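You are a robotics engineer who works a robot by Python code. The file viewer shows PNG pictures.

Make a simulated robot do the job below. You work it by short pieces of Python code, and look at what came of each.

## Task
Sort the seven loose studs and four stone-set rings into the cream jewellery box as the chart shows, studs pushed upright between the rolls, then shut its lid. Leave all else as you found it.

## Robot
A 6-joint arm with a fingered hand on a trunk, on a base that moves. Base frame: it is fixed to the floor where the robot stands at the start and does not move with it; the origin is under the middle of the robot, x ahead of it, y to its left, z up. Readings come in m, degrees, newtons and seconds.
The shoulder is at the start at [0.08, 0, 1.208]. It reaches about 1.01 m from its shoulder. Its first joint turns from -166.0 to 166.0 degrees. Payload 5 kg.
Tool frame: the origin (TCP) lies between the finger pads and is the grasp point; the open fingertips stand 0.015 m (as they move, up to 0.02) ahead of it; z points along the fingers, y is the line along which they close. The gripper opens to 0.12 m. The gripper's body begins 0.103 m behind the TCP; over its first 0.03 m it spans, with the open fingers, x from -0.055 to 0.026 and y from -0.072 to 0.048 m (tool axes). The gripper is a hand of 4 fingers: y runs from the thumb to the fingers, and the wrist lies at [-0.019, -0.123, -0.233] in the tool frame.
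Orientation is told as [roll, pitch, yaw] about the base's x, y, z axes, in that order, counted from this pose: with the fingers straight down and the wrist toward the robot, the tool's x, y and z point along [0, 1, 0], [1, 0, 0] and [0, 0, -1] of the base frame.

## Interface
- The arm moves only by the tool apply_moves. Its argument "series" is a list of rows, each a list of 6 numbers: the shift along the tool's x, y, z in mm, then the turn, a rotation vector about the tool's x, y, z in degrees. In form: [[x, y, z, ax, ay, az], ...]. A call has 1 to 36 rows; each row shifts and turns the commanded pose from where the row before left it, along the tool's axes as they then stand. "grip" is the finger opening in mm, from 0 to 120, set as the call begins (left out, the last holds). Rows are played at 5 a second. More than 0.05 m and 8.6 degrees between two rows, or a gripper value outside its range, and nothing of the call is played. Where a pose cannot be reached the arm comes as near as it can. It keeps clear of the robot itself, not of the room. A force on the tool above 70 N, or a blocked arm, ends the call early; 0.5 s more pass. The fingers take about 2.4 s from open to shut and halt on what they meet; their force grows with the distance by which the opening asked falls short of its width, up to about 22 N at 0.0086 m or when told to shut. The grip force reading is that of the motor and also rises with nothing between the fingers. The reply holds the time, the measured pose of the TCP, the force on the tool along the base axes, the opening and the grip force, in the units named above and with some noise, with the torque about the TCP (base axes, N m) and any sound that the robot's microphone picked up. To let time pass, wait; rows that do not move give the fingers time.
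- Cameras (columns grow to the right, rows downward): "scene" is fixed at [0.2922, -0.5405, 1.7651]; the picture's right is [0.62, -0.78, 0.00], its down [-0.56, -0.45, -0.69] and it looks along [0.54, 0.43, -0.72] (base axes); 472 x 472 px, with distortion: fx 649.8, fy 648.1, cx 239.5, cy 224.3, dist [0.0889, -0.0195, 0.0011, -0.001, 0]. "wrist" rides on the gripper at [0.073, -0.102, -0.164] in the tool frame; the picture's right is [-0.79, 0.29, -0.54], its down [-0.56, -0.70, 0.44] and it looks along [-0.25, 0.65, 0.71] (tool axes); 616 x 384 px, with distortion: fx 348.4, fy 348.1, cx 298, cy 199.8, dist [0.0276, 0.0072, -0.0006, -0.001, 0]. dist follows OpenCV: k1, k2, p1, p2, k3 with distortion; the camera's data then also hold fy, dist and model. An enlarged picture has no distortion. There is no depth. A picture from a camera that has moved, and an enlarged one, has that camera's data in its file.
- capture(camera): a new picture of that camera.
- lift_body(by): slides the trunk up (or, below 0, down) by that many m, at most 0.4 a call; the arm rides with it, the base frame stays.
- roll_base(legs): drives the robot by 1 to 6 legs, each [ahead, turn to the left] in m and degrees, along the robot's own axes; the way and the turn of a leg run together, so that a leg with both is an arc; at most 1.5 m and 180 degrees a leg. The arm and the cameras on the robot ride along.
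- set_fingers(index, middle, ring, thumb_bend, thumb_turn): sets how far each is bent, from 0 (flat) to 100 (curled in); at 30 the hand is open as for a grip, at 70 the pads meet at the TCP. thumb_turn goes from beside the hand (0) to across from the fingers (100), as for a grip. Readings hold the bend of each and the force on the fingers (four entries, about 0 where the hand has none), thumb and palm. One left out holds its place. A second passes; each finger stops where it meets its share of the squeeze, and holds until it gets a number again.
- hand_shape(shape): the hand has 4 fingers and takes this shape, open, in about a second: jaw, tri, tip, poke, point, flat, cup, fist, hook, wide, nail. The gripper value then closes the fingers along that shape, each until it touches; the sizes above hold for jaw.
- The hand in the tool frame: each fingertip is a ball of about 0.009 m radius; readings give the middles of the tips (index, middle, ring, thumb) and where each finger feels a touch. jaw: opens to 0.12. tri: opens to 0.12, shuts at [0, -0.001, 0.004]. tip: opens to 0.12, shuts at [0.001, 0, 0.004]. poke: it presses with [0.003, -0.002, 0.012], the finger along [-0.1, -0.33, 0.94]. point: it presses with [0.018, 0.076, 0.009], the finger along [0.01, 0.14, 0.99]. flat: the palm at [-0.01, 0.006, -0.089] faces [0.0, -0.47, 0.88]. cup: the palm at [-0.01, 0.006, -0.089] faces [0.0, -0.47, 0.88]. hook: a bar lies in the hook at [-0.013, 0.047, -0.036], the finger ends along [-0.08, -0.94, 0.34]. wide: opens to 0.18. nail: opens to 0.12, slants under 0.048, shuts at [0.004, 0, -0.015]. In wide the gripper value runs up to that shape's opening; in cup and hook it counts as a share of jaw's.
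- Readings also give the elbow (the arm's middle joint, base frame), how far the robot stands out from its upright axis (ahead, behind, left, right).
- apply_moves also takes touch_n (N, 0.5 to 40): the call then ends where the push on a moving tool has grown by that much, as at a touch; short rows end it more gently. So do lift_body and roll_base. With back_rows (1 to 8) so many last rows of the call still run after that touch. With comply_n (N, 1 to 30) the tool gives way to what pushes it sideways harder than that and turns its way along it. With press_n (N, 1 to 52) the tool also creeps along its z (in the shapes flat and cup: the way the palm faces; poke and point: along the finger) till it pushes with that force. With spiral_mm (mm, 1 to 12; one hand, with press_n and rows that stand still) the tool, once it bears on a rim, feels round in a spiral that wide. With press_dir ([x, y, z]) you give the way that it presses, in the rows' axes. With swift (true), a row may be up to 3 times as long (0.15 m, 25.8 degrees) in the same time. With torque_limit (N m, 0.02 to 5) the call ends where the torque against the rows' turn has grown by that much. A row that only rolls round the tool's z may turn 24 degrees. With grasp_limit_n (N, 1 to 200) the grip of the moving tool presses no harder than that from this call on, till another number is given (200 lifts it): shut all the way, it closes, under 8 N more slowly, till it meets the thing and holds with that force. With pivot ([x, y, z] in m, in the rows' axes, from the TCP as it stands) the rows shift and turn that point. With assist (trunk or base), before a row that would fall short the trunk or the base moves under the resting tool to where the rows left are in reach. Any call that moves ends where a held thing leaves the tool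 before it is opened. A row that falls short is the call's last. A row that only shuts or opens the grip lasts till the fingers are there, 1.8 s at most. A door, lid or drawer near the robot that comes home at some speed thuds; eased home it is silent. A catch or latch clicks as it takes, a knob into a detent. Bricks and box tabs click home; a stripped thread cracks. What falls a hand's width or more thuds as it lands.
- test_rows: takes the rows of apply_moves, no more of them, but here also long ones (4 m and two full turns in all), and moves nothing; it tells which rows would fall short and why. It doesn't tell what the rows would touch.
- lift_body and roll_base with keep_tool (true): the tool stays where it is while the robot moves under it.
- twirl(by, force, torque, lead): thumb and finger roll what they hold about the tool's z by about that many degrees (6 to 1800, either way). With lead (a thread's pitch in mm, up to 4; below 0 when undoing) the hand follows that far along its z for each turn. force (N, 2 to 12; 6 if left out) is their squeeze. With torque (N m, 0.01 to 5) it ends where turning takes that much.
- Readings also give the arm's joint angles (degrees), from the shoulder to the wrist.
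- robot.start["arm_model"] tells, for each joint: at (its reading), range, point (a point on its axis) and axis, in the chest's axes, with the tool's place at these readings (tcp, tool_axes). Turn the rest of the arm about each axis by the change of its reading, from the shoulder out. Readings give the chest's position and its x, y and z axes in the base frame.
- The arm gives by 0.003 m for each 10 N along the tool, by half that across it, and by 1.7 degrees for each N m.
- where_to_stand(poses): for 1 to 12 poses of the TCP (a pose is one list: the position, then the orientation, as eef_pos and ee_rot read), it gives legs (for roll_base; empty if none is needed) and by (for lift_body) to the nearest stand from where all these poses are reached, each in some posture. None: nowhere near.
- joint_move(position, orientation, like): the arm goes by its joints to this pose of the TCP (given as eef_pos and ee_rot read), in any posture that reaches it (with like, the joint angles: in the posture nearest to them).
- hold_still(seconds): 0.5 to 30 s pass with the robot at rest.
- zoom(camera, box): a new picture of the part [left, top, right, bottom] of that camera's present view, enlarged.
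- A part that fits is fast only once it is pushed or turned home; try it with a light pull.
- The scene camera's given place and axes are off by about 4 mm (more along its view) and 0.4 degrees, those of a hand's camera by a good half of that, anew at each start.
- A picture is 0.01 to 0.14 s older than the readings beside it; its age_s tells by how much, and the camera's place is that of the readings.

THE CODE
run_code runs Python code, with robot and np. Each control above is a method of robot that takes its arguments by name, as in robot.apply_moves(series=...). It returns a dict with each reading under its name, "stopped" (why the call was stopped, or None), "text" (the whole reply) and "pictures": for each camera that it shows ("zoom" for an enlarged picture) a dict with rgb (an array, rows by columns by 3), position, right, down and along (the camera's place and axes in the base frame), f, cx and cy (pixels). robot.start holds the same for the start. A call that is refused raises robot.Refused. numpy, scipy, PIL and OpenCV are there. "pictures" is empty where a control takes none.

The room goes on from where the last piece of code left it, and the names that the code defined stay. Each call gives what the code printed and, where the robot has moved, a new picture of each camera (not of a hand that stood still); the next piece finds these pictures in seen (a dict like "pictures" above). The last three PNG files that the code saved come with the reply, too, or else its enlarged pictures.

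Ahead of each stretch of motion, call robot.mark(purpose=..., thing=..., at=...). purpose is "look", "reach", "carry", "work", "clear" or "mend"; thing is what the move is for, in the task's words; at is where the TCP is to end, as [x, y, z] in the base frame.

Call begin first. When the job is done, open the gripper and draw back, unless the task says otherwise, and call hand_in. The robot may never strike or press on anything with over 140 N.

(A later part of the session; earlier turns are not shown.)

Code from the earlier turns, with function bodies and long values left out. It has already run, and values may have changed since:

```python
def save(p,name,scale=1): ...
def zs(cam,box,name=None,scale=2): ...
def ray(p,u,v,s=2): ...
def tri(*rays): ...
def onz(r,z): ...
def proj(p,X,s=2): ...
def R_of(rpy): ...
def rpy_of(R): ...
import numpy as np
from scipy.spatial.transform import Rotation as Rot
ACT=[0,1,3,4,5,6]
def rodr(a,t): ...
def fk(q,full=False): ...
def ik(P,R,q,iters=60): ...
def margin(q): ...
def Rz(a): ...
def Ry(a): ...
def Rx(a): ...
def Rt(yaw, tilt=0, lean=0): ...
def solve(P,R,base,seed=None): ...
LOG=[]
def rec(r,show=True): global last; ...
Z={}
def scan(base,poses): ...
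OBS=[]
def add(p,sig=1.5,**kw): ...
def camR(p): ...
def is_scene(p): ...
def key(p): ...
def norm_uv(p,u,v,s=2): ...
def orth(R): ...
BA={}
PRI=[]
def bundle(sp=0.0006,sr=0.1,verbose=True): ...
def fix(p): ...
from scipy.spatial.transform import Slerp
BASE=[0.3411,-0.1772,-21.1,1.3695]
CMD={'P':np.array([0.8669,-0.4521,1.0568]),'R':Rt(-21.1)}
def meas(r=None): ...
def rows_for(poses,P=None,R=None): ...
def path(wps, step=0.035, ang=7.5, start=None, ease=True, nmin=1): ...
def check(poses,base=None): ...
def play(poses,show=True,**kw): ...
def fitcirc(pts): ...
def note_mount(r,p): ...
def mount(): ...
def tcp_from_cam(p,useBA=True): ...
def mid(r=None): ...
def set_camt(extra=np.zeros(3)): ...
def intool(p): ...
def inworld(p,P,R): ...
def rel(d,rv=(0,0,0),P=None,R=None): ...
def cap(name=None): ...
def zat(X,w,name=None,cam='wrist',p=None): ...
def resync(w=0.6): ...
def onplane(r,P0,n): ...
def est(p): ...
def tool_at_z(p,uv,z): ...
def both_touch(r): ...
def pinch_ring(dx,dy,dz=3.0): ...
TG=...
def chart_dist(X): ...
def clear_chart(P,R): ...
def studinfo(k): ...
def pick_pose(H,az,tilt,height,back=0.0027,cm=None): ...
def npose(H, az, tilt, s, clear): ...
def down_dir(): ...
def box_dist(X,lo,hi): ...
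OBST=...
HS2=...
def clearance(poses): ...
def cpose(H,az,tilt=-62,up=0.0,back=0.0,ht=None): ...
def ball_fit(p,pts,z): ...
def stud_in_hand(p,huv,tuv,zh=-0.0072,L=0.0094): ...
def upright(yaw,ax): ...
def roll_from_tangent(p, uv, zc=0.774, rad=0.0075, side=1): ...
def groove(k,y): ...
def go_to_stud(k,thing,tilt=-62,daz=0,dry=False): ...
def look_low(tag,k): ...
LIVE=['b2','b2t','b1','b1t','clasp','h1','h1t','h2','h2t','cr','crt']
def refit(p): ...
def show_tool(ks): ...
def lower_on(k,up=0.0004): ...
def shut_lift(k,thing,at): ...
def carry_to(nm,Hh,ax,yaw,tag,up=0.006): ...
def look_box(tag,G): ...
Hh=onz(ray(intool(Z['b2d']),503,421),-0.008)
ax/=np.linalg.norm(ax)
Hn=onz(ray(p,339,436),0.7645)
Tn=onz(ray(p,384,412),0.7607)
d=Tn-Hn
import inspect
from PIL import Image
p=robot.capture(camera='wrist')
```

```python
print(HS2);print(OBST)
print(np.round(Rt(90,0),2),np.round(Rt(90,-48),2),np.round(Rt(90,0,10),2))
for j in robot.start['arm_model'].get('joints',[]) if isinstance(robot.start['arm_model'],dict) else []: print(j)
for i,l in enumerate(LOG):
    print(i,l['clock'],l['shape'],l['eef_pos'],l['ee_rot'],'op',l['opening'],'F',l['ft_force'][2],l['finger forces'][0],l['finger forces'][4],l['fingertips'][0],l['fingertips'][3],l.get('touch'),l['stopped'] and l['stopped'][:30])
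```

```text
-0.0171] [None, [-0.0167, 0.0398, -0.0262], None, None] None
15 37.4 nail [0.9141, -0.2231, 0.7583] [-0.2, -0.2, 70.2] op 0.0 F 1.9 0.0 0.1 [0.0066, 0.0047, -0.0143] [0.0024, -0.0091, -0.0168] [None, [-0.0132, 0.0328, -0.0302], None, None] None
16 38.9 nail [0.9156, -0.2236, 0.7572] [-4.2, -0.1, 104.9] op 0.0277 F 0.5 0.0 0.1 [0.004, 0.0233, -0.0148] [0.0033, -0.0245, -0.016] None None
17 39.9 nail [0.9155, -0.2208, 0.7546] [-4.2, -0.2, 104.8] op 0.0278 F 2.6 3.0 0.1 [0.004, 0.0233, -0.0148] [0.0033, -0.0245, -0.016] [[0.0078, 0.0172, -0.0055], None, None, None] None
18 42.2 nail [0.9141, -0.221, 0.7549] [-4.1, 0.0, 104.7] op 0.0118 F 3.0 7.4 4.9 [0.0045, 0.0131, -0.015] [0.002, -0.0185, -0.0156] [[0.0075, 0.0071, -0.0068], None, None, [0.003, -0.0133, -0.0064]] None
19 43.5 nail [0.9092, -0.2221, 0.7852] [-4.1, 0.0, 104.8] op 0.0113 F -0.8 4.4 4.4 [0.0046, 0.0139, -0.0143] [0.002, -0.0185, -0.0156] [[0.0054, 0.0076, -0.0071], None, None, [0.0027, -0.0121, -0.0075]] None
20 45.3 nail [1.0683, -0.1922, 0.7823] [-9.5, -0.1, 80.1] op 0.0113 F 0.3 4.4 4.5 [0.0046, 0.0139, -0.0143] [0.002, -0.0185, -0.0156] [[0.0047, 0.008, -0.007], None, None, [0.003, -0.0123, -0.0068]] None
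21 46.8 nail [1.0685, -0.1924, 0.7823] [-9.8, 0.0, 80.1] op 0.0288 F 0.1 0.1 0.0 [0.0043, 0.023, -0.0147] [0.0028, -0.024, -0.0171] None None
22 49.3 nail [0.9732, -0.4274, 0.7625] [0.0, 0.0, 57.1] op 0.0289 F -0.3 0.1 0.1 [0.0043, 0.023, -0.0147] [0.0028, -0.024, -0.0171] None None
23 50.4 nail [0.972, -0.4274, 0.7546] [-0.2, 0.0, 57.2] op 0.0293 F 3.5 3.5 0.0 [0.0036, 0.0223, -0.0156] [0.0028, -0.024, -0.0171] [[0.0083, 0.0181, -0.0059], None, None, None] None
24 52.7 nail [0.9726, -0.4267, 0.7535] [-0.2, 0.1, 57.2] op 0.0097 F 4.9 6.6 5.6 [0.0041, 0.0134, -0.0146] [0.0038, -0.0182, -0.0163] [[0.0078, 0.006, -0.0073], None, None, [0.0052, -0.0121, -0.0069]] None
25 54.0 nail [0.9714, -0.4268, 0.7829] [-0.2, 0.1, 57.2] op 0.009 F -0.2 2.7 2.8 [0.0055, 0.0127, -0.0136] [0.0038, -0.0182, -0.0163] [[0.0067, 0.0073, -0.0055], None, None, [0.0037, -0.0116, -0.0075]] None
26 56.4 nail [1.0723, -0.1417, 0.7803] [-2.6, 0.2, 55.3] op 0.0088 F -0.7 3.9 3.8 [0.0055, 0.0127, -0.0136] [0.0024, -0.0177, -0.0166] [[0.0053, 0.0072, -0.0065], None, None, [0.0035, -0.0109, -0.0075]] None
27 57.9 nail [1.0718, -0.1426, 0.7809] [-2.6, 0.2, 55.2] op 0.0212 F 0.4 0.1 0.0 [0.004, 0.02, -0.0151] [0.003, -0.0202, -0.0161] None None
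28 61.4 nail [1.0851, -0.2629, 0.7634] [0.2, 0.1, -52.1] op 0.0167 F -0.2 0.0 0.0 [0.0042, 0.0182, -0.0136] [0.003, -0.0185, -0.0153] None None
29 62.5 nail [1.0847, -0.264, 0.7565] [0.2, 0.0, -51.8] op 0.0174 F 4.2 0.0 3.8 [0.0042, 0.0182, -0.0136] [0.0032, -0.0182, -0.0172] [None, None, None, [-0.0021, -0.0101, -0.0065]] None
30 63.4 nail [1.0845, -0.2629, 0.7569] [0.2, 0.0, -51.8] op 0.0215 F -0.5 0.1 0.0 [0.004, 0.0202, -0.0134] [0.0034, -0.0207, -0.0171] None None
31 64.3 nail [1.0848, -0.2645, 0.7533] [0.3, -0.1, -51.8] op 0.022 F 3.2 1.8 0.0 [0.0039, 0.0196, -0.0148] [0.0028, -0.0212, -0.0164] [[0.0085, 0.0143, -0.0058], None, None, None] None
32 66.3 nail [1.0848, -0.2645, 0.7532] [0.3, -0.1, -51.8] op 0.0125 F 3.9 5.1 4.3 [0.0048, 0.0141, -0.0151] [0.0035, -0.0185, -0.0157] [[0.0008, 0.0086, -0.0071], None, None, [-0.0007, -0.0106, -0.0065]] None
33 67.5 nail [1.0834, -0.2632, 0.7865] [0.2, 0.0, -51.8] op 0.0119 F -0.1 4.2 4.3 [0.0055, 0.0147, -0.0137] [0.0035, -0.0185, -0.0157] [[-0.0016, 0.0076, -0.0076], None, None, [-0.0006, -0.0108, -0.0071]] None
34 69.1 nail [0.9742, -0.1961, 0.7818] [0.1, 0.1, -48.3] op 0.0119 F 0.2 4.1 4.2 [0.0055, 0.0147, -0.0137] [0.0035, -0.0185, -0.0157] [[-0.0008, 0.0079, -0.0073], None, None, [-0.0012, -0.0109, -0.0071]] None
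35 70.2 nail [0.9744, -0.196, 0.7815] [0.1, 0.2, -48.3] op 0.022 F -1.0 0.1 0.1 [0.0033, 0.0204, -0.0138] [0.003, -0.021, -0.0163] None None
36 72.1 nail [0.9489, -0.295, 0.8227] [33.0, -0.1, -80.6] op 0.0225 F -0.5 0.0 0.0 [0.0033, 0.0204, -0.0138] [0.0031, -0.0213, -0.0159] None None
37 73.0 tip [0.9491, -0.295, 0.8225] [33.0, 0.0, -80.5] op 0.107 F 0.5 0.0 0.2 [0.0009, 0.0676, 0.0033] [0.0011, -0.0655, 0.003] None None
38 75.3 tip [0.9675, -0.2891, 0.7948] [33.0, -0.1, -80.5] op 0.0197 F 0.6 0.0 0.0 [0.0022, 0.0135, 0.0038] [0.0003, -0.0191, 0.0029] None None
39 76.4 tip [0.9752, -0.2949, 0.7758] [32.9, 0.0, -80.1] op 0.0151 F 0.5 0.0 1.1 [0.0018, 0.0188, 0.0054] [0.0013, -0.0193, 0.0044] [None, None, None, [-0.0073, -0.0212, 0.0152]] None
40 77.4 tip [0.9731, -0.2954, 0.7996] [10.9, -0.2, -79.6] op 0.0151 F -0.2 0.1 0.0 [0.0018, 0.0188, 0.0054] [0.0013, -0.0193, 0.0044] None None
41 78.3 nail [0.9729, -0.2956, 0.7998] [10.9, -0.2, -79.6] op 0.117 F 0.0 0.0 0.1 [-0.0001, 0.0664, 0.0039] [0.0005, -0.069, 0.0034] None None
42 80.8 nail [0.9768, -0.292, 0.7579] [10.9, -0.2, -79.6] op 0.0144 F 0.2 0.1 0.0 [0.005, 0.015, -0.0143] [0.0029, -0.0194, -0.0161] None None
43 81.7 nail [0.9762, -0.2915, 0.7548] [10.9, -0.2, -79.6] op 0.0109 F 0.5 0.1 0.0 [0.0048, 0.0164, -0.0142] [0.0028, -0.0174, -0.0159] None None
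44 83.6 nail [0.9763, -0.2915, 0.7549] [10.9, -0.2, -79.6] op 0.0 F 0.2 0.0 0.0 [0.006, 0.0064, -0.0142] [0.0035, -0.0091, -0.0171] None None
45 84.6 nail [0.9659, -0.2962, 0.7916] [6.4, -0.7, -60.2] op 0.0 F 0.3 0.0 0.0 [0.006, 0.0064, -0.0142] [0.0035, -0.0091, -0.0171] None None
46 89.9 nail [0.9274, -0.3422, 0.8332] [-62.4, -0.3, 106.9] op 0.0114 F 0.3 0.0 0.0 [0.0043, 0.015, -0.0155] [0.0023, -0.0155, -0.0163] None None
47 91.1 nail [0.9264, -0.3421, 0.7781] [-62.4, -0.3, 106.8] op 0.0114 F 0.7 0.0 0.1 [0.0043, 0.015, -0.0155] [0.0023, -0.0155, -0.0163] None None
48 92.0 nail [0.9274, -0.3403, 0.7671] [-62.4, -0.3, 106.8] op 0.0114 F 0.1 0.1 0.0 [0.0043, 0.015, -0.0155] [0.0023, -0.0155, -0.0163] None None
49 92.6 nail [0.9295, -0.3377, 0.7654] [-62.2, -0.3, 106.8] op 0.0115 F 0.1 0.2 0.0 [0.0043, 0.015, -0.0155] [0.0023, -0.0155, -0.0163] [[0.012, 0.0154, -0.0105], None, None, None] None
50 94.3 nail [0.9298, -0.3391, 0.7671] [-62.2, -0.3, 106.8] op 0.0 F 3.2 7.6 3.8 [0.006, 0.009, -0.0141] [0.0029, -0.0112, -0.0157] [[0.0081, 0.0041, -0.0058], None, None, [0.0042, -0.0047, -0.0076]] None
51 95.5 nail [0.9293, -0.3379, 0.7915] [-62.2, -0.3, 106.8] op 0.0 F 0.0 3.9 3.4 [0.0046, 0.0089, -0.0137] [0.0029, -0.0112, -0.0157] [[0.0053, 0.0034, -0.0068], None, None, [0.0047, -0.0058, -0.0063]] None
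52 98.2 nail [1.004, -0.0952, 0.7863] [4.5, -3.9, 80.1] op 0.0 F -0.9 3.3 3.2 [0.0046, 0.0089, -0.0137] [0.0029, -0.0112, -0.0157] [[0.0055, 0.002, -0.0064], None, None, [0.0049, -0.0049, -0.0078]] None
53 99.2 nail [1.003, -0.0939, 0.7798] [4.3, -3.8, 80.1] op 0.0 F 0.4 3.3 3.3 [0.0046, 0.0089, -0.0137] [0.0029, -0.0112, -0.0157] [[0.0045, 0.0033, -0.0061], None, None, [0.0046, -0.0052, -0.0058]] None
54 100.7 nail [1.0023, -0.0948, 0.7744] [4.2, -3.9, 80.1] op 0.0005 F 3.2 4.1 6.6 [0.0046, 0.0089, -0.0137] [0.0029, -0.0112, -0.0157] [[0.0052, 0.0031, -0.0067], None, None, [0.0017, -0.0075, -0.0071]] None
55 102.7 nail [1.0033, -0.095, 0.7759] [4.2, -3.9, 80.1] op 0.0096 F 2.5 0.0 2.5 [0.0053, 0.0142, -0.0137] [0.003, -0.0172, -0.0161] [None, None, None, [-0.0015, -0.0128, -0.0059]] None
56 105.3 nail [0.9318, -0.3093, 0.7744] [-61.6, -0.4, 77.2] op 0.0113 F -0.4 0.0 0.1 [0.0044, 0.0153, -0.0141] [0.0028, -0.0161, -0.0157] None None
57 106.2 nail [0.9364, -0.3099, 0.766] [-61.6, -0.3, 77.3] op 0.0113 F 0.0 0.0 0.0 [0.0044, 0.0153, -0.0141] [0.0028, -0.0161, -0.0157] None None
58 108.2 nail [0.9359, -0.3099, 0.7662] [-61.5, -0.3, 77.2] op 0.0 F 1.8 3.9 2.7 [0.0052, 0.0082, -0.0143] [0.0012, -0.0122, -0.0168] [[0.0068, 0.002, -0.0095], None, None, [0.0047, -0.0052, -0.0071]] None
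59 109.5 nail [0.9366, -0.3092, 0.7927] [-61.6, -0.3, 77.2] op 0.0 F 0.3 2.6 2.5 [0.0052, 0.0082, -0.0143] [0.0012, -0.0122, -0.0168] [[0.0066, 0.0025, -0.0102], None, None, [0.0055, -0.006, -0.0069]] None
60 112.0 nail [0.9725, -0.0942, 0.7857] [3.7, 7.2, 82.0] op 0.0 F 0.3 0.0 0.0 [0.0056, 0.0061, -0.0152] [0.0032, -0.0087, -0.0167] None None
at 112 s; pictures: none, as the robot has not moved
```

```python
print(HS2);print(OBST)
print(np.round(Rt(90,0),2),np.round(Rt(90,-48),2),np.round(Rt(90,0,10),2))
am=robot.start['arm_model']
print(am if not isinstance(am,dict) else {k:(v if k!='joints' else [j['range'] for j in v]) for k,v in am.items()})
def q_of(P,R,base=None):
    q=solve(P,R,base or BASE,seed=np.array(last['joint angles']))
    if q is None: q=solve(P,R,base or BASE)
    return None if q is None else (np.round(q[ACT]).tolist(),round(float(margin(q))))
HT2=np.array([0.004,-0.0005,-0.0075])
for nm,H,az in [('b2',[0.8944,-0.1128,0.7645],57),('b2',[0.8944,-0.1128,0.7645],40),('s1',[0.9885,-0.288,0.7645],24),('h1',[0.954,-0.37,0.7645],-4),('h2',[0.908,-0.425,0.7645],7)]:
    for t in (-35,-46,-55):
        P,R=cpose(np.array(H),az,t,ht=HT2);print(nm,az,t,q_of(P,R))
for nm,H,az in [('b1',[0.9237,-0.178,0.7645],188),('cr',[0.9895,-0.25,0.7645],173)]:
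    for t in (0,-20,-35,-46):
        P,R=cpose(np.array(H),az,t,ht=HT2);print(nm,az,t,q_of(P,R))
```

```text
{'cam': ((0.078, -0.11, -0.173), 0.028), 'wrist': ((-0.019, -0.123, -0.233), 0.055), 'flange': ((-0.015, -0.07, -0.17), 0.045), 'imcp': ((0.008, 0.025, -0.09), 0.018), 'rmcp': ((-0.04, 0.025, -0.09), 0.018), 'palm': ((-0.015, -0.02, -0.125), 0.042), 'ipip': ((0.005, 0.04, -0.05), 0.011), 'idip': ((0.005, 0.028, -0.027), 0.01), 'tmcp': ((0.002, -0.05, -0.062), 0.014), 'tip': ((0.003, -0.038, -0.024), 0.0115), 'mpip': ((-0.014, 0.038, -0.036), 0.0105), 'rpip': ((-0.036, 0.031, -0.043), 0.0105), 'ib': ((0.0045, 0.016, -0.0147), 0.009), 'tb': ((0.0035, -0.017, -0.0163), 0.009)}
{'desk': ([0.868, -1, 0.7], [1.45, 0.4, 0.7602]), 'box': ([0.9445, -0.2125, 0.76], [1.25, 0.002, 0.787]), 'pouch': ([0.93, -0.72, 0.76], [1.2, -0.5, 0.805]), 'tissue': ([1.26, -0.43, 0.76], [1.34, -0.28, 0.83])}
[[-1.  0.  0.]
 [ 0.  1.  0.]
 [ 0.  0. -1.]] [[-0.67  0.    0.74]
 [ 0.    1.   -0.  ]
 [-0.74  0.   -0.67]] [[-1.    0.   -0.  ]
 [ 0.    0.98 -0.17]
 [ 0.   -0.17 -0.98]]
{'at': [12.79, 23.76, 0.0, 127.19, 8.4, -114.39, -6.78], 'range': [[-164.0, 164.0], [-66.0, 124.0], [0.0, 0.0], [2.0, 147.0], [-164.0, 164.0], [-115.0, 115.0], [-172.0, 172.0]], 'point': [[0.0799, 0.0, 0.1051], [0.0799, 0.0, 0.0001], [0.1279, -0.0109, -0.1117], [0.2744, -0.0441, -0.3569], [0.3589, -0.0633, -0.2807], [0.4684, -0.0882, -0.0786], [0.5105, -0.0882, -0.1345]], 'axis': [[0.0001, 0.0, -1.0], [-0.2214, -0.9752, 0.0], [0.0, 0.0, 0.0], [-0.2214, -0.9752, 0.0], [0.4736, -0.1075, 0.8742], [-0.0945, -0.993, -0.0709], [0.6019, -0.0002, -0.7985]], 'slides': [False, False, False, False, False, False, False], 'tcp': [0.5913, -0.0688, -0.3116], 'tool_axes': [[0.0002, 1.0, -0.0001], [1.0, -0.0002, 0.0001], [0.0001,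 -0.0001, -1.0]]}
b2 57 -35 ([-14.0, 21.0, 78.0, 49.0, -116.0, -150.0], -1)
b2 57 -46 ([-10.0, 19.0, 77.0, 56.0, -114.0, -158.0], 1)
b2 57 -55 ([-8.0, 18.0, 75.0, 62.0, -112.0, -166.0], 3)
b2 40 -35 ([-13.0, 14.0, 88.0, 51.0, -107.0, -137.0], 8)
b2 40 -46 ([-9.0, 11.0, 89.0, 57.0, -102.0, -146.0], 13)
b2 40 -55 ([-7.0, 8.0, 88.0, 63.0, -99.0, -155.0], 16)
s1 24 -35 ([3.0, 29.0, 65.0, 49.0, -101.0, -143.0], 14)
s1 24 -46 ([6.0, 25.0, 67.0, 56.0, -98.0, -152.0], 17)
s1 24 -55 ([8.0, 23.0, 67.0, 63.0, -95.0, -160.0], 12)
h1 -4 -35 ([12.0, 18.0, 83.0, 49.0, -91.0, -126.0], 24)
h1 -4 -46 ([15.0, 13.0, 85.0, 55.0, -85.0, -136.0], 30)
h1 -4 -55 ([16.0, 10.0, 86.0, 61.0, -80.0, -146.0], 26)
h2 7 -35 ([21.0, 22.0, 76.0, 50.0, -104.0, -140.0], 11)
h2 7 -46 ([24.0, 19.0, 78.0, 57.0, -100.0, -149.0], 15)
h2 7 -55 ([26.0, 17.0, 77.0, 63.0, -97.0, -157.0], 15)
b1 188 0 ([-38.0, 17.0, 90.0, -39.0, -108.0, 87.0], 7)
b1 188 -20 ([-37.0, 28.0, 71.0, -39.0, -118.0, 78.0], -3)
b1 188 -35 ([-36.0, 39.0, 48.0, -38.0, -120.0, 76.0], -5)
b1 188 -46 None
cr 173 0 ([-29.0, 29.0, 71.0, -37.0, -106.0, 96.0], 9)
cr 173 -20 ([-27.0, 44.0, 42.0, -34.0, -111.0, 91.0], 4)
cr 173 -35 None
cr 173 -46 None
at 112 s; pictures: none, as the robot has not moved
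```

```python
WALLS={'front':([0.9445,-0.2125,0.76],[0.950,0.002,0.787]),'left':([0.9445,-0.005,0.76],[1.095,0.002,0.787]),'right':([0.9445,-0.2125,0.76],[1.095,-0.207,0.787]),
 'back':([1.0885,-0.2125,0.76],[1.25,0.002,0.788]),'cells':([0.95,-0.207,0.76],[1.0885,-0.1235,0.7836]),'rolls':([0.95,-0.1235,0.76],[1.0885,-0.005,0.7805]),'desk':OBST['desk']}
def clear2(poses,n=4,skip=()):
    res={}
    segs=[('ib','idip'),('idip','ipip'),('tb','tip'),('tip','tmcp')]
    for P,R in poses:
        pts=[(k,np.array(c),r) for k,(c,r) in HS2.items()]
        for a,b in segs:
            for f in (0.33,0.66): pts.append((a+'-'+b,np.array(HS2[a][0])*(1-f)+np.array(HS2[b][0])*f,HS2[a][1]*(1-f)+HS2[b][1]*f))
        for k,c,rad in pts:
            X=P+R@c
            for o,(lo,hi) in WALLS.items():
                if (k,o) in skip: continue
                res[(k,o)]=min(res.get((k,o),9),box_dist(X,lo,hi)-rad)
            res[(k,'chart')]=min(res.get((k,'chart'),9),chart_dist(X)-rad)
    return [(k[0]+'/'+k[1],round(float(v)*1e3,1)) for k,v in sorted(res.items(),key=lambda kv:kv[1])[:n]]
SK=[(a,'rolls') for a in ('ib','tb','ib-idip','tb-tip')]
for nm in ['g1L','g1R','g3L','g5L','g5R','g7R']:
    k,y=TG[nm];G=np.array([groove(k,y),y,0.7825])
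    for yaw in (-30,0,30,50,65,80,95):
        R=Rt(yaw,22);P=G-R@HT2
        print(nm,yaw,[ (q_of(P,R,[BASE[0],BASE[1],BASE[2],z]) or (0,None))[1] for z in (1.2,1.26,1.3117,1.36)],clear2([(P,R)],3,SK))
```

```text
g1L -30 [28, 37, 44, 51] [('tb/front', -5.5), ('tb-tip/front', -3.9), ('tip/front', 6.4)]
g1L 0 [30, 39, 47, 54] [('tb/front', -5.5), ('tb-tip/front', -3.7), ('tip/front', 7.7)]
g1L 30 [22, 29, 36, 43] [('tb/front', -4.1), ('tb-tip/front', -4.1), ('tip/front', 1.3)]
g1L 50 [14, 21, 27, 33] [('tb-tip/front', -2.5), ('tip/front', -1.1), ('tb/front', -0.1)]
g1L 65 [9, 15, 21, 28] [('tip/front', 0.8), ('tb-tip/front', 1.1), ('ib-idip/left', 3.1)]
g1L 80 [4, 10, 17, 26] [('ib-idip/left', 1.2), ('ib/left', 3.4), ('idip/left', 4.0)]
g1L 95 [-1, 7, 17, None] [('ib-idip/left', 0.2), ('ib/left', 2.6), ('rpip/left', 3.0)]
g1R -30 [28, 35, 42, 49] [('tb/front', -5.5), ('tb-tip/front', -4.0), ('tip/front', 5.9)]
g1R 0 [28, 37, 45, 53] [('tb/front', -5.5), ('tb-tip/front', -3.9), ('rpip/cells', 6.3)]
g1R 30 [19, 26, 32, 39] [('tb-tip/front', -4.1), ('tb/front', -3.5), ('tip/front', 0.9)]
g1R 50 [11, 17, 23, 29] [('tb-tip/front', -2.4), ('tip/front', -1.1), ('tb/front', 0.5)]
g1R 65 [5, 11, 18, 24] [('tb-tip/cells', 0.7), ('tip/front', 1.2), ('tb-tip/front', 1.6)]
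g1R 80 [0, 6, 13, 22] [('tb-tip/cells', 0.4), ('tip/cells', 2.3), ('tb/cells', 4.5)]
g1R 95 [-4, 3, 13, None] [('tb-tip/cells', 0.8), ('tip/cells', 2.3), ('tb/cells', 5.2)]
g3L -30 [30, 39, 47, 54] [('tip/front', 3.3), ('tip/rolls', 5.4), ('tip/left', 6.9)]
g3L 0 [31, 41, 49, 56] [('tip/front', 2.3), ('tip/rolls', 5.4), ('tb-tip/front', 7.4)]
g3L 30 [24, 31, 38, 45] [('tip/rolls', 5.4), ('tip/front', 8.9), ('rpip/rolls', 9.4)]
g3L 50 [17, 24, 30, 36] [('tip/rolls', 5.4), ('ib-idip/left', 6.1), ('idip/left', 7.1)]
g3L 65 [12, 18, 25, 32] [('ib-idip/left', 3.0), ('idip/left', 4.7), ('ib/left', 4.9)]
g3L 80 [7, 15, 24, None] [('ib-idip/left', 0.9), ('ib/left', 3.1), ('idip/left', 4.0)]
g3L 95 [5, None, None, None] [('ib-idip/left', 0.0), ('ib/left', 2.3), ('rpip/left', 3.0)]
g5L -30 [32, 41, 49, 56] [('tip/rolls', 5.4), ('tip/left', 6.5), ('tb-tip/left', 8.4)]
g5L 0 [33, 42, 50, 58] [('tip/rolls', 5.4), ('rpip/rolls', 9.4), ('idip/rolls', 10.5)]
g5L 30 [26, 34, 40, 47] [('rpip/back', 4.8), ('tip/rolls', 5.4), ('rpip/rolls', 9.4)]
g5L 50 [20, 26, 33, 40] [('rpip/back', 2.2), ('tip/rolls', 5.4), ('ib-idip/left', 5.8)]
g5L 65 [15, 22, 30, None] [('rpip/back', 2.2), ('ib-idip/left', 2.7), ('ib/left', 4.5)]
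g5L 80 [13, 19, None, None] [('ib-idip/left', 0.6), ('ib/left', 2.7), ('rpip/back', 3.4)]
g5L 95 [None, None, None, None] [('ib-idip/left', -0.3), ('rmcp/chart', -0.0), ('ib/left', 1.9)]
g5R -30 [32, 41, 49, 57] [('tip/rolls', 5.4), ('rpip/cells', 6.3), ('mpip/cells', 8.1)]
g5R 0 [32, 40, 48, 56] [('tip/rolls', 5.4), ('rpip/cells', 6.3), ('mpip/cells', 8.2)]
g5R 30 [23, 30, 37, 43] [('tip/cells', 3.0), ('tb-tip/cells', 3.8), ('rpip/back', 4.4)]
g5R 50 [16, 23, 30, 37] [('tb-tip/cells', 1.0), ('rpip/back', 2.1), ('tip/cells', 2.3)]
g5R 65 [12, 19, 27, None] [('tb-tip/cells', 0.8), ('rpip/back', 2.0), ('tip/cells', 2.3)]
g5R 80 [9, 18, None, None] [('tb-tip/cells', 0.8), ('tip/cells', 2.3), ('rpip/back', 3.1)]
g5R 95 [None, None, None, None] [('tb-tip/cells', 0.8), ('tip/cells', 2.3), ('tb/cells', 5.8)]
g7R -30 [34, 43, 51, 59] [('ib-idip/back', 4.9), ('tip/rolls', 5.4), ('idip/back', 5.5)]
g7R 0 [34, 42, 50, 58] [('ib-idip/back', 1.0), ('rpip/back', 1.9), ('idip/back', 3.1)]
g7R 30 [26, 33, 40, 47] [('ib-idip/back', 1.4), ('rpip/back', 1.9), ('tip/cells', 3.1)]
g7R 50 [20, 27, 34, 18] [('tb-tip/cells', 1.1), ('rpip/back', 1.9), ('tip/cells', 2.3)]
g7R 65 [17, 26, None, None] [('tb-tip/cells', 0.8), ('rpip/back', 1.9), ('tip/cells', 2.3)]
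g7R 80 [None, None, None, None] [('tb-tip/cells', 0.8), ('rpip/back', 1.9), ('tip/cells', 2.3)]
g7R 95 [None, None, None, None] [('tb-tip/cells', 0.8), ('rpip/back', 1.9), ('tip/cells', 2.3)]
at 112 s; pictures: none, as the robot has not moved
```

```python
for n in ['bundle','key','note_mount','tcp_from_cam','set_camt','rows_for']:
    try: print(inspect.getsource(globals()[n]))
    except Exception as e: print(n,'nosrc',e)
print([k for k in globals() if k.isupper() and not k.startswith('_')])
print(len(OBS),[ (k,sum(1 for o in OBS if o[0]==k)) for k in BA['X']])
Z['sc_h1']=zat(BA['X']['h1'],24,'a.png',cam='scene')
Z['sc_s1']=zat(np.array([0.99,-0.27,0.7645]),44,'b.png',cam='scene')
Z['sc_h2']=zat(BA['X']['h2'],24,'c.png',cam='scene')
print(proj(fix(Z['sc_h1']),BA['X']['h1']),proj(fix(Z['sc_h1']),BA['X']['h1t']))
print(proj(fix(Z['sc_h2']),BA['X']['h2']),proj(fix(Z['sc_h2']),BA['X']['h2t']))
print(proj(fix(Z['sc_s1']),BA['X']['cr']),proj(fix(Z['sc_s1']),BA['X']['crt']),proj(fix(Z['sc_s1']),[0.9885,-0.288,0.7645]))
```

```text
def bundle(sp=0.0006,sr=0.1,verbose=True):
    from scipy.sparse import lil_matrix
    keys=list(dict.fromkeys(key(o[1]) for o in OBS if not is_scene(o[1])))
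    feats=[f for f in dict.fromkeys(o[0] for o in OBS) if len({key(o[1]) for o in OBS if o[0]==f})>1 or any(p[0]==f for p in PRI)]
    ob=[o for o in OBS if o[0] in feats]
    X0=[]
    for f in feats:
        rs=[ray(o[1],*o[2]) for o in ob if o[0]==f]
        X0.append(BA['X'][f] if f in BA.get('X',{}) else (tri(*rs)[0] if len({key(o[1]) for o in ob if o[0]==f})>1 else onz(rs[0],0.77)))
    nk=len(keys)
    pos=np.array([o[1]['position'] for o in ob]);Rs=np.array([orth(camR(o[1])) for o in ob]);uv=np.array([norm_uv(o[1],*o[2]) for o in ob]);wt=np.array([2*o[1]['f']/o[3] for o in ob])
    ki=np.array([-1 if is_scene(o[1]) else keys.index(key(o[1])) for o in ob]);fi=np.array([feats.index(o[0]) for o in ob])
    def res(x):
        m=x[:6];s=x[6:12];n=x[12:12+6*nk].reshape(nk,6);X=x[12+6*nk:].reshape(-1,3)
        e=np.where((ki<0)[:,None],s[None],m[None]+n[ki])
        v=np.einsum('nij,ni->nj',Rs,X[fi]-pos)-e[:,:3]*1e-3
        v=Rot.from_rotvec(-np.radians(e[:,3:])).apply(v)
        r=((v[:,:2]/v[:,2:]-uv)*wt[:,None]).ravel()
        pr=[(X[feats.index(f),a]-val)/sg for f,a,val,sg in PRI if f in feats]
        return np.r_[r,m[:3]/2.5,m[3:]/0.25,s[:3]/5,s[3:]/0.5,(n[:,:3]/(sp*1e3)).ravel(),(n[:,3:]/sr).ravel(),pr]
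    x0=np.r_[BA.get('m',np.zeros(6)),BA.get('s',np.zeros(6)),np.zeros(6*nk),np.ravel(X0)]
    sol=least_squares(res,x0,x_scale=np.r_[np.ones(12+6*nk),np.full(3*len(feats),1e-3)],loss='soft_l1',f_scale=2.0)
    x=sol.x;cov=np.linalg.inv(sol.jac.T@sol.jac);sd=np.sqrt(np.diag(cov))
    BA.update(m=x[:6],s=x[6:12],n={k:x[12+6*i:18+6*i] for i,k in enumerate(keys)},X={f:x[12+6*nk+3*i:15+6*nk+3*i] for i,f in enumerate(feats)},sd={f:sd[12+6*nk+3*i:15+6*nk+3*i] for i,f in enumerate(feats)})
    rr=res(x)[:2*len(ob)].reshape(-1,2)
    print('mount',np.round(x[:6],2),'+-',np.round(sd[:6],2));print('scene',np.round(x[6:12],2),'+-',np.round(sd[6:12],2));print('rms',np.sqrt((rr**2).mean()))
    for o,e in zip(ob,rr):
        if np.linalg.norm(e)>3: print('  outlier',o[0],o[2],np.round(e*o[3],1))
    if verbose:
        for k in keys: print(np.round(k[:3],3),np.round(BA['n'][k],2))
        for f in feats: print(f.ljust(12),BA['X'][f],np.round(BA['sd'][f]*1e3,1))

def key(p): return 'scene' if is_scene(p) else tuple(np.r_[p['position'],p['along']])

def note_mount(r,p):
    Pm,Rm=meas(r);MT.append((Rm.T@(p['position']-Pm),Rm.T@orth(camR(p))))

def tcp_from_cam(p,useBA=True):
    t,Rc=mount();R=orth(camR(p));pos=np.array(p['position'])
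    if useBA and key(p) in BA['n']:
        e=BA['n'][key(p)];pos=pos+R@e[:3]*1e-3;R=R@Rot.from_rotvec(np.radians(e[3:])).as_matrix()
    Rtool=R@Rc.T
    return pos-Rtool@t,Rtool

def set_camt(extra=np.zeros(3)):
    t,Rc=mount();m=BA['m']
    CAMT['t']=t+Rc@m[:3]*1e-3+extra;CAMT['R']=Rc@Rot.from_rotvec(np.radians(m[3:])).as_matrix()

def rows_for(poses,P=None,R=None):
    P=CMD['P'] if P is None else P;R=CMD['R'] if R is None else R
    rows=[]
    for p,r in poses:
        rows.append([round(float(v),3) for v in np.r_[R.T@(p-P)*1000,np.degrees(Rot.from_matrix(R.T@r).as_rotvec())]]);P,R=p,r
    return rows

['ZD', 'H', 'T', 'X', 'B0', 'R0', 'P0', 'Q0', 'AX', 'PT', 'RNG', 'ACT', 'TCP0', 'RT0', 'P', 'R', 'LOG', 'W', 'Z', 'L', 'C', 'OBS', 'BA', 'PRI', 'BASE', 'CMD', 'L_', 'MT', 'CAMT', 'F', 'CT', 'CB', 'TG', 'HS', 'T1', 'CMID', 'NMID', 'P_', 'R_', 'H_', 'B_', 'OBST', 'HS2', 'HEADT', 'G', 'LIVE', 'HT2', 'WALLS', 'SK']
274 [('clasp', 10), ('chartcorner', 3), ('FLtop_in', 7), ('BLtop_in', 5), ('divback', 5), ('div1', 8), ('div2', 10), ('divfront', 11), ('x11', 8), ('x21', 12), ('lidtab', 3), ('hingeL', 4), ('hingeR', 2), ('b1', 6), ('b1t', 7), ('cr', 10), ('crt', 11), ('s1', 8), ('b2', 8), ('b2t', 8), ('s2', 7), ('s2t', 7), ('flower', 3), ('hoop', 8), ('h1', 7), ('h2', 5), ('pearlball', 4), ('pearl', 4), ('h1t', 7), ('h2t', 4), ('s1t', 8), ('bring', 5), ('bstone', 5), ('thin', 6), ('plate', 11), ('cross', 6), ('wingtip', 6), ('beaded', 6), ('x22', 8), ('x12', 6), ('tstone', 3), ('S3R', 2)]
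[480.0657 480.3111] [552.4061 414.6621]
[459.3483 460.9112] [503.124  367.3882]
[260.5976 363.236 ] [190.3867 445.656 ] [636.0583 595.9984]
at 112 s; pictures: a.png, b.png, c.png
```

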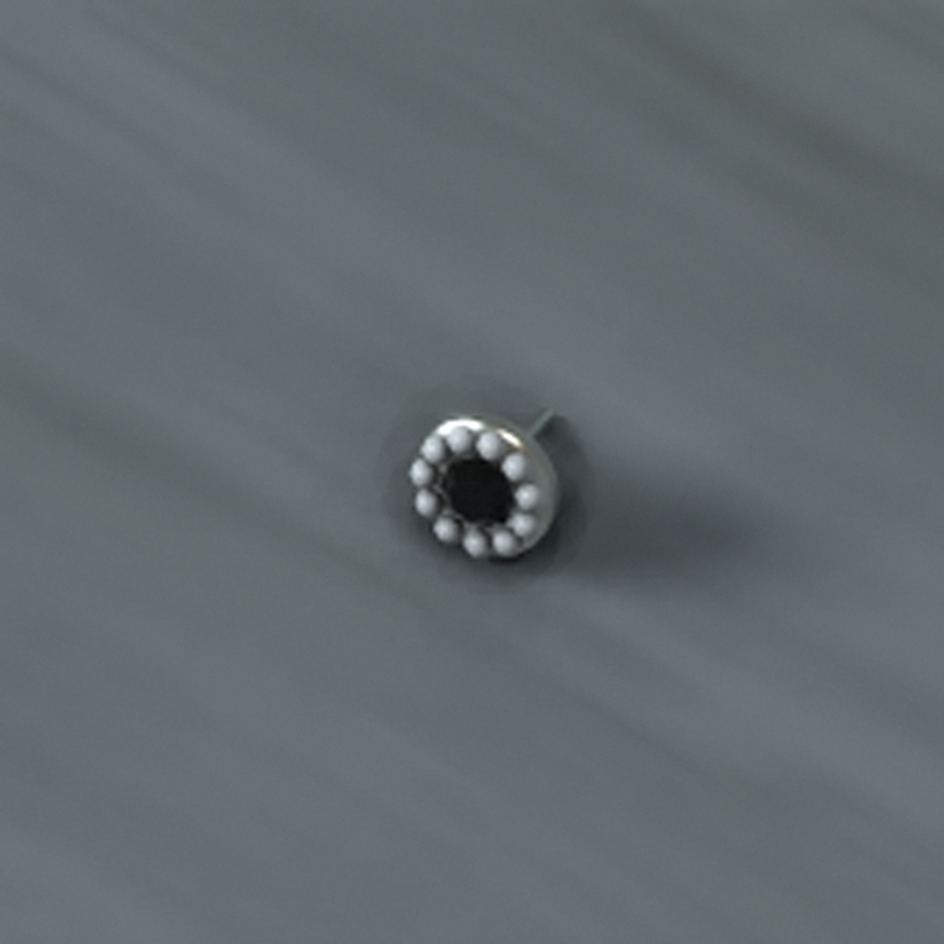

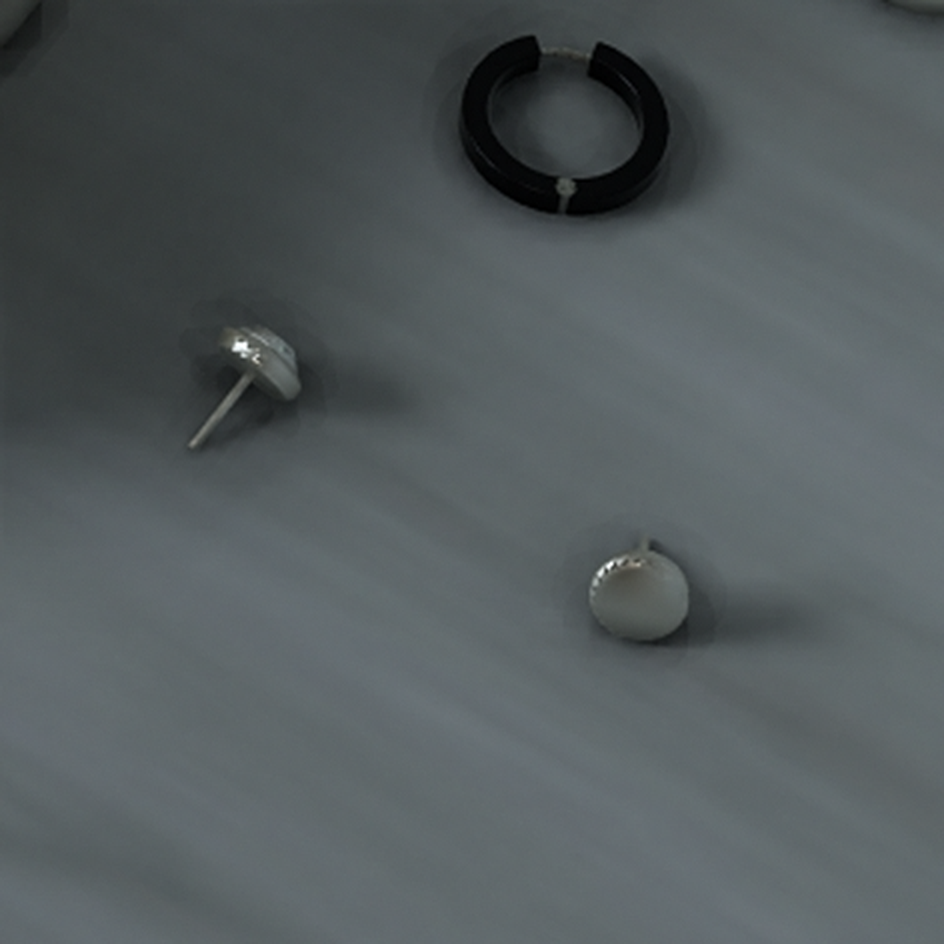

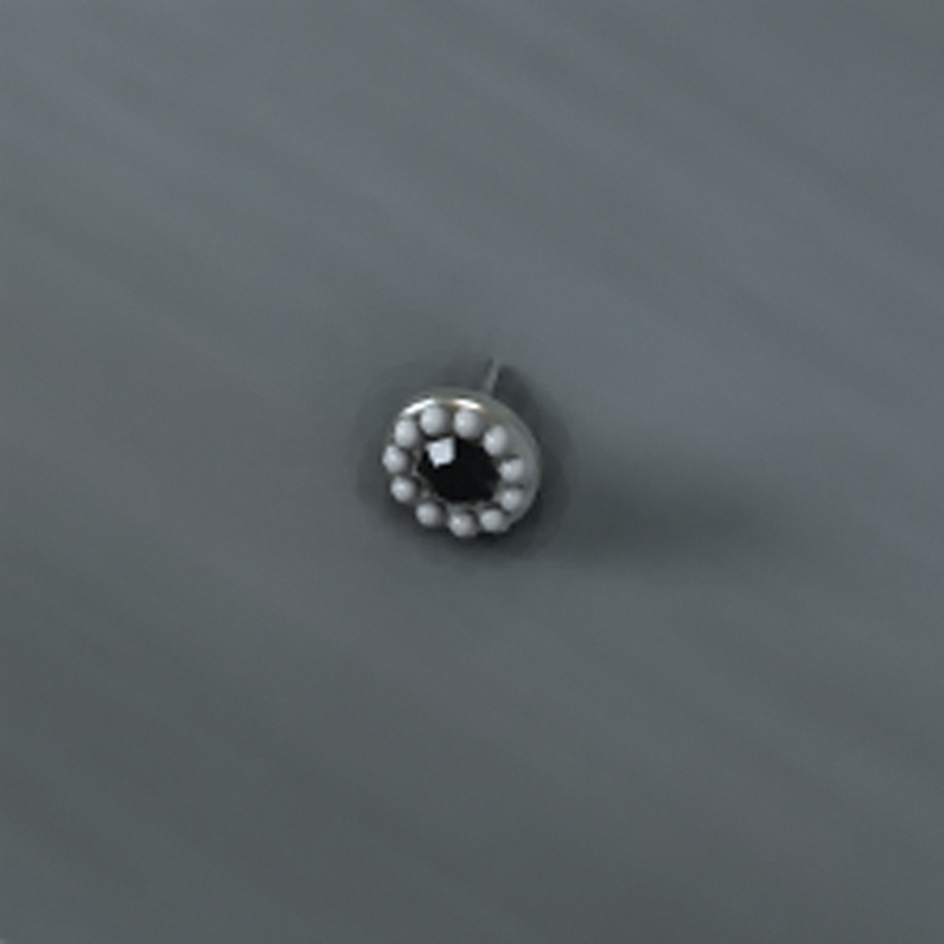

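```python
for k,px in (('sc_h1',148),('sc_h2',152)):
    p=fix(Z[k]);X=BA['X'][k[3:]];print(k,'head mm',px/2/p['f']*((X-p['position'])@p['along'])*1e3)
add(Z['sc_s1'],sig=3,S1=(639,596),S1t=(645,539))
add(Z['b2e_f'],sig=4,B2=(496,420),B2t=(828,238))
print([p for p in PRI if p[0] in('h1','h1t')])
for f,z in (('S1',0.7644),('S1t',0.7608),('B2',0.7645),('B2t',0.7608)): PRI.append((f,2,z,0.0003))
P_,R_=CMD['P'].copy(),CMD['R'].copy()
refit(Z['b2e_f']);print(P_,CMD['P'])
for k in ('S1','B2','h1','h2','b1','cr'): print(k,studinfo(k),np.linalg.norm(BA['X'][k]-BA['X'][k+'t']))
HT2=np.array([0.004,-0.0009,-0.0075])
def cpose2(H,az,tilt=-46,roll=6,up=0.0,back=0.0,ht=None):
    a=np.radians(az);h=np.array([np.cos(a),np.sin(a),0]);post=h*np.cos(np.radians(22))-[0,0,np.sin(np.radians(22))]
    R=Rot.from_rotvec(post*np.radians(roll)).as_matrix()@Rt(az+90,tilt)
    return H+[0,0,up]-back*h-R@(HT2 if ht is None else ht),R
H,az=studinfo('h1')
tg,Rg=cpose2(H,az,up=0.008,back=0.002)
P,R=CMD['P'],CMD['R'];sl=Slerp([0,1],Rot.from_matrix([R,Rg]))
m=(P+tg)/2;m[2]=0.812;m2=tg+(P-tg)*0.12;m2[2]=0.795
pp=path([(P+[-0.001,-0.006,0.014],sl(0.02).as_matrix()),(m,sl(0.5).as_matrix()),(m2,sl(0.93).as_matrix()),(tg,Rg)],step=0.035,ang=7.4)
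print(len(pp),check(pp),clear2(pp,6),clear2([cpose2(H,az)],6))
```

```text
sc_h1 head mm 8.50047481298293
sc_h2 head mm 8.35308868464365
[('h1t', 2, 0.761, 0.001)]
['rms 0.5375163917254199']
pose [ 0.9734 -0.0937  0.7861] [ 3.7  7.1 82. ] noise [ 1.02  0.31  0.39 -0.04  0.08 -0.01]
[ 0.9734 -0.0937  0.7861] [ 0.9734 -0.0937  0.7861]
S1 (array([ 0.9887, -0.2882,  0.7644]), np.float64(23.895302067646778)) 0.009408057282886862
B2 (array([ 0.8946, -0.1129,  0.7645]), np.float64(57.80178055803152)) 0.010963042758020135
h1 (array([ 0.9534, -0.3693,  0.7645]), np.float64(-3.6055123471777812)) 0.009585153767062404
h2 (array([ 0.9071, -0.4243,  0.7646]), np.float64(7.707483816748496)) 0.009594974989112279
b1 (array([ 0.9237, -0.178 ,  0.7649]), np.float64(-174.75979114128074)) 0.009479670727738136
cr (array([ 0.9895, -0.2498,  0.7644]), np.float64(172.15189638117408)) 0.009574428239851463
10 ('margin 12, max step 10', array([  16.,   13.,   85.,   59.,  -85., -133.])) [('tb/desk', 8.2), ('tb-tip/desk', 8.6), ('tip/desk', 9.4), ('ib/desk', 9.6), ('ib-idip/desk', 12.3), ('tip-tmcp/desk', 17.1)] [('tb/desk', 0.2), ('tb-tip/desk', 0.6), ('tip/desk', 1.4), ('ib/desk', 1.6), ('ib-idip/desk', 4.3), ('tip-tmcp/desk', 9.1)]
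at 112 s; pictures: none, as the robot has not moved
```

```python
ROLL=4.5
def go2(k,thing,tilt=-46,daz=0,dry=False,first=(-0.001,-0.006,0.014)):
    H,az=studinfo(k);az+=daz
    tg,Rg=cpose2(H,az,tilt,ROLL,up=0.007,back=0.0)
    P,R=CMD['P'],CMD['R'];sl=Slerp([0,1],Rot.from_matrix([R,Rg]))
    m=(P+tg)/2;m[2]=0.812;m2=tg+(P-tg)*0.12;m2[2]=0.795
    pp=path([(P+first,sl(0.02).as_matrix()),(m,sl(0.5).as_matrix()),(m2,sl(0.93).as_matrix()),(tg,Rg)],step=0.035,ang=7.4)
    print(H,az,len(pp),check(pp),clear2(pp[1:],5))
    if dry: return
    robot.mark(purpose='reach',thing=thing,at=[round(float(v),4) for v in cpose2(H,az,tilt,ROLL)[0]])
    play(pp,grip=12);cap()
    look_low(k+'a',k)
LIVE[:]=['B2','B2t','b1','b1t','clasp','h1','h1t','h2','h2t','cr','crt','S1','S1t','hoop','plate','beaded','wingtip']
go2('h1','halo stud')
```

```text
[ 0.9534 -0.3693  0.7645] -3.6055123471777812 10 ('margin 12, max step 10', array([  16.,   13.,   85.,   58.,  -85., -134.])) [('tb/desk', 7.6), ('tb-tip/desk', 8.1), ('ib/desk', 8.2), ('tip/desk', 9.3), ('ib-idip/desk', 10.8)]
t 114.5 rows 10 stop None pos [0.9584, -0.3694, 0.7671] err mm [-3.3 -0.4 -2.1] deg [-0.01 -0.46  0.36] F [-0.1, -1.0, 0.1] open 0.0112 ff [0.1, 0.0, 0.0, 0.1, 0.1, 0.1] chest z 1.3117
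  tips [0.0053, 0.0144, -0.015] [0.0024, -0.0159, -0.0166] {"joints allow a turn about the tool's z of": [100.0, -60.0], 'stops so far': 1}
h1a {'h1': (448, 454), 'h1t': (406, 554), 'plate': (1008, 78)}
h1a_1 {'cr': (651, 268), 'crt': (625, 223), 'S1': (611, 442), 'S1t': (599, 457), 'hoop': (656, 456), 'plate': (671, 647)}
h1a_2 {'h1': (965, 38), 'h1t': (945, 87), 'h2': (603, 469), 'h2t': (602, 491), 'beaded': (1141, 295), 'wingtip': (1154, 482)}
at 114 s; pictures: scene, wrist, a.png, b.png, c.png
```

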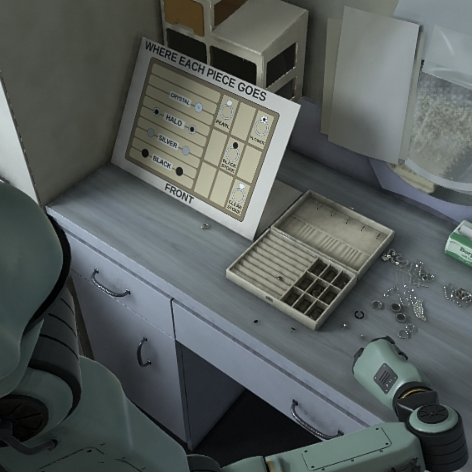

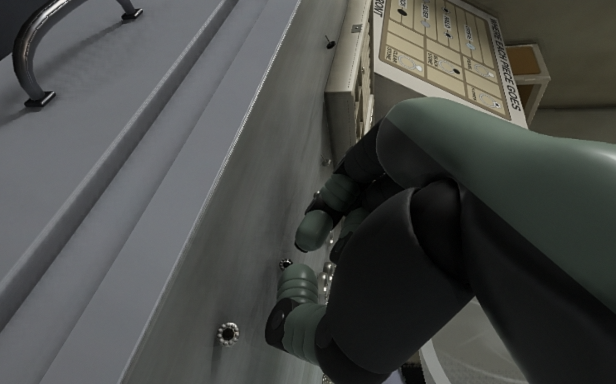

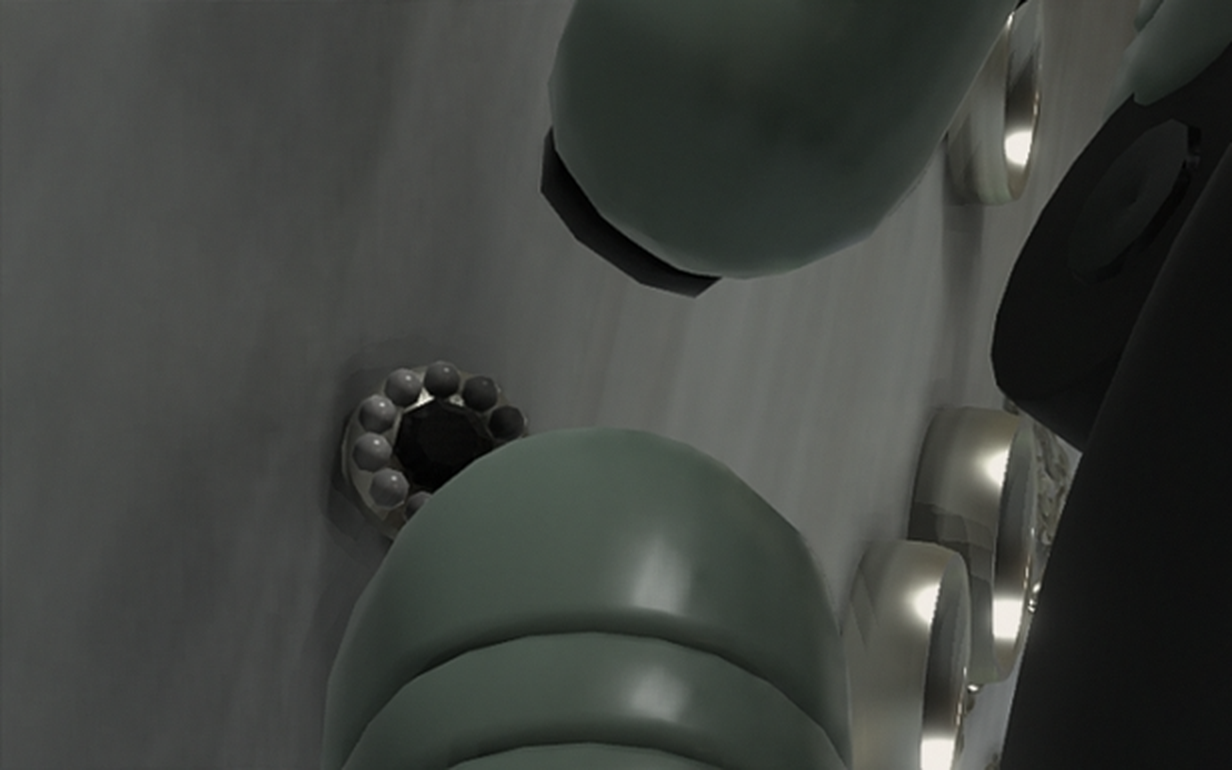

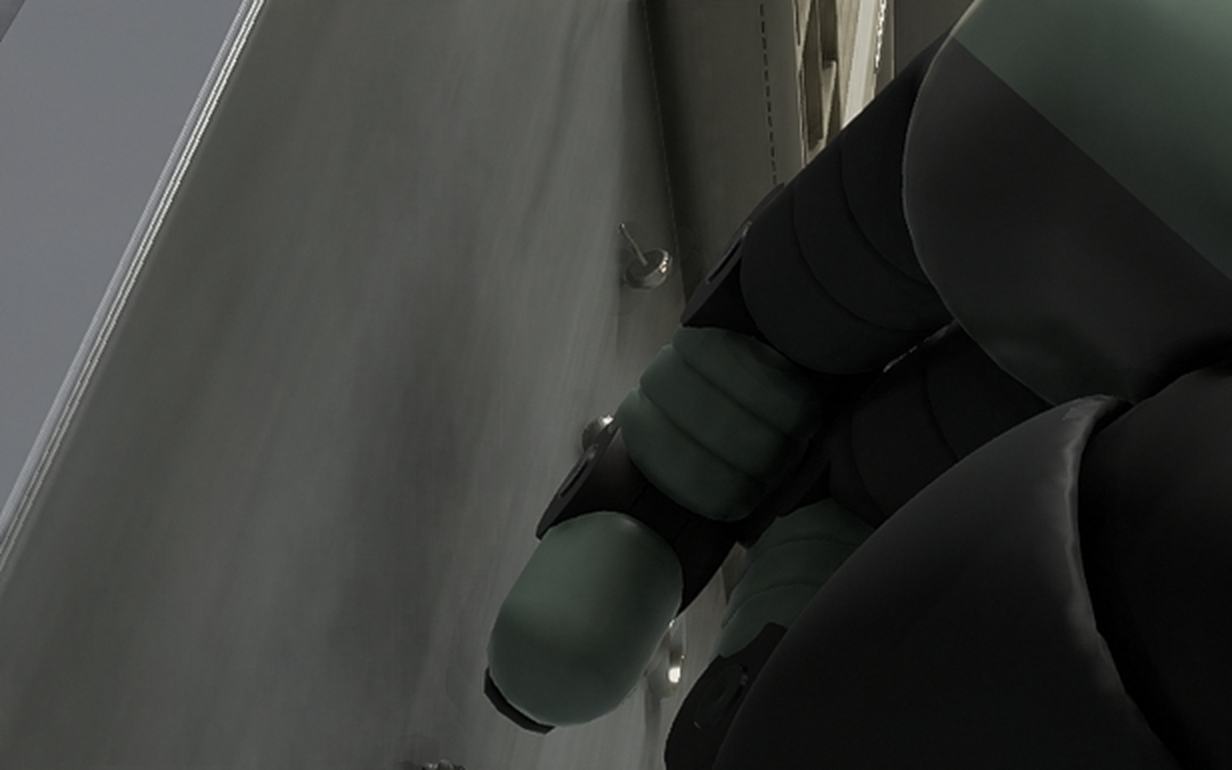

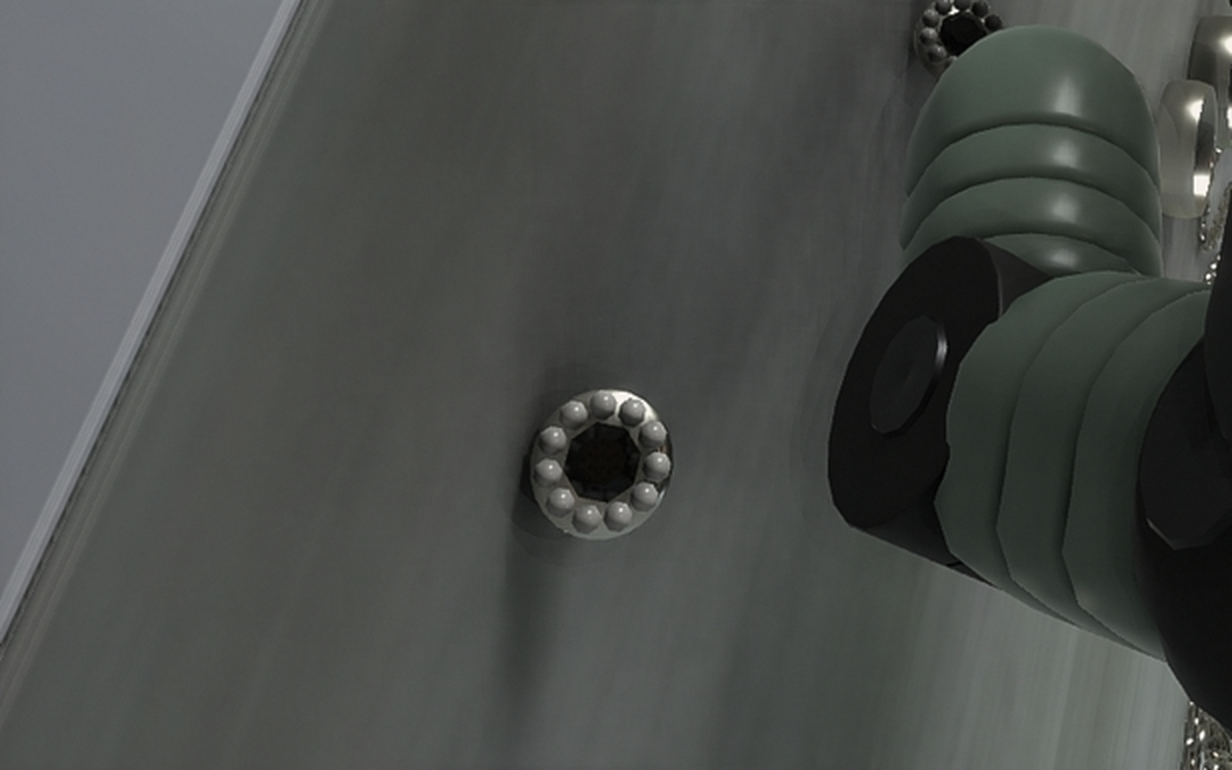

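```python
add(Z['h1a'],sig=4,h1=(437,456))
add(Z['h1a_1'],sig=2,cr=(648,269),crt=(623,226))
add(Z['h1a_2'],sig=2.5,h2=(602,466))
Z['h1a_3']=zs('wrist',[290,0,410,76],'a.png')
p=fix(Z['h1a_3']);print({f:np.round(proj(p,BA['X'][f])) for f in ['b1','b1t','clasp','B2','B2t']})
Z['sc_B2']=zat(BA['X']['B2'],32,'b.png',cam='scene')
p=fix(Z['sc_B2']);print({f:np.round(proj(p,BA['X'][f])) for f in ['B2','B2t']})
Z['sc_box']=zs('scene',[220,220,380,340],'c.png')
```

```text
{'b1': array([431., 441.]), 'b1t': array([372., 343.]), 'clasp': array([690., 270.]), 'B2': array([ 504., -266.]), 'B2t': array([ 480., -228.])}
{'B2': array([467., 477.]), 'B2t': array([409., 388.])}
at 114 s; pictures: a.png, b.png, c.png
```

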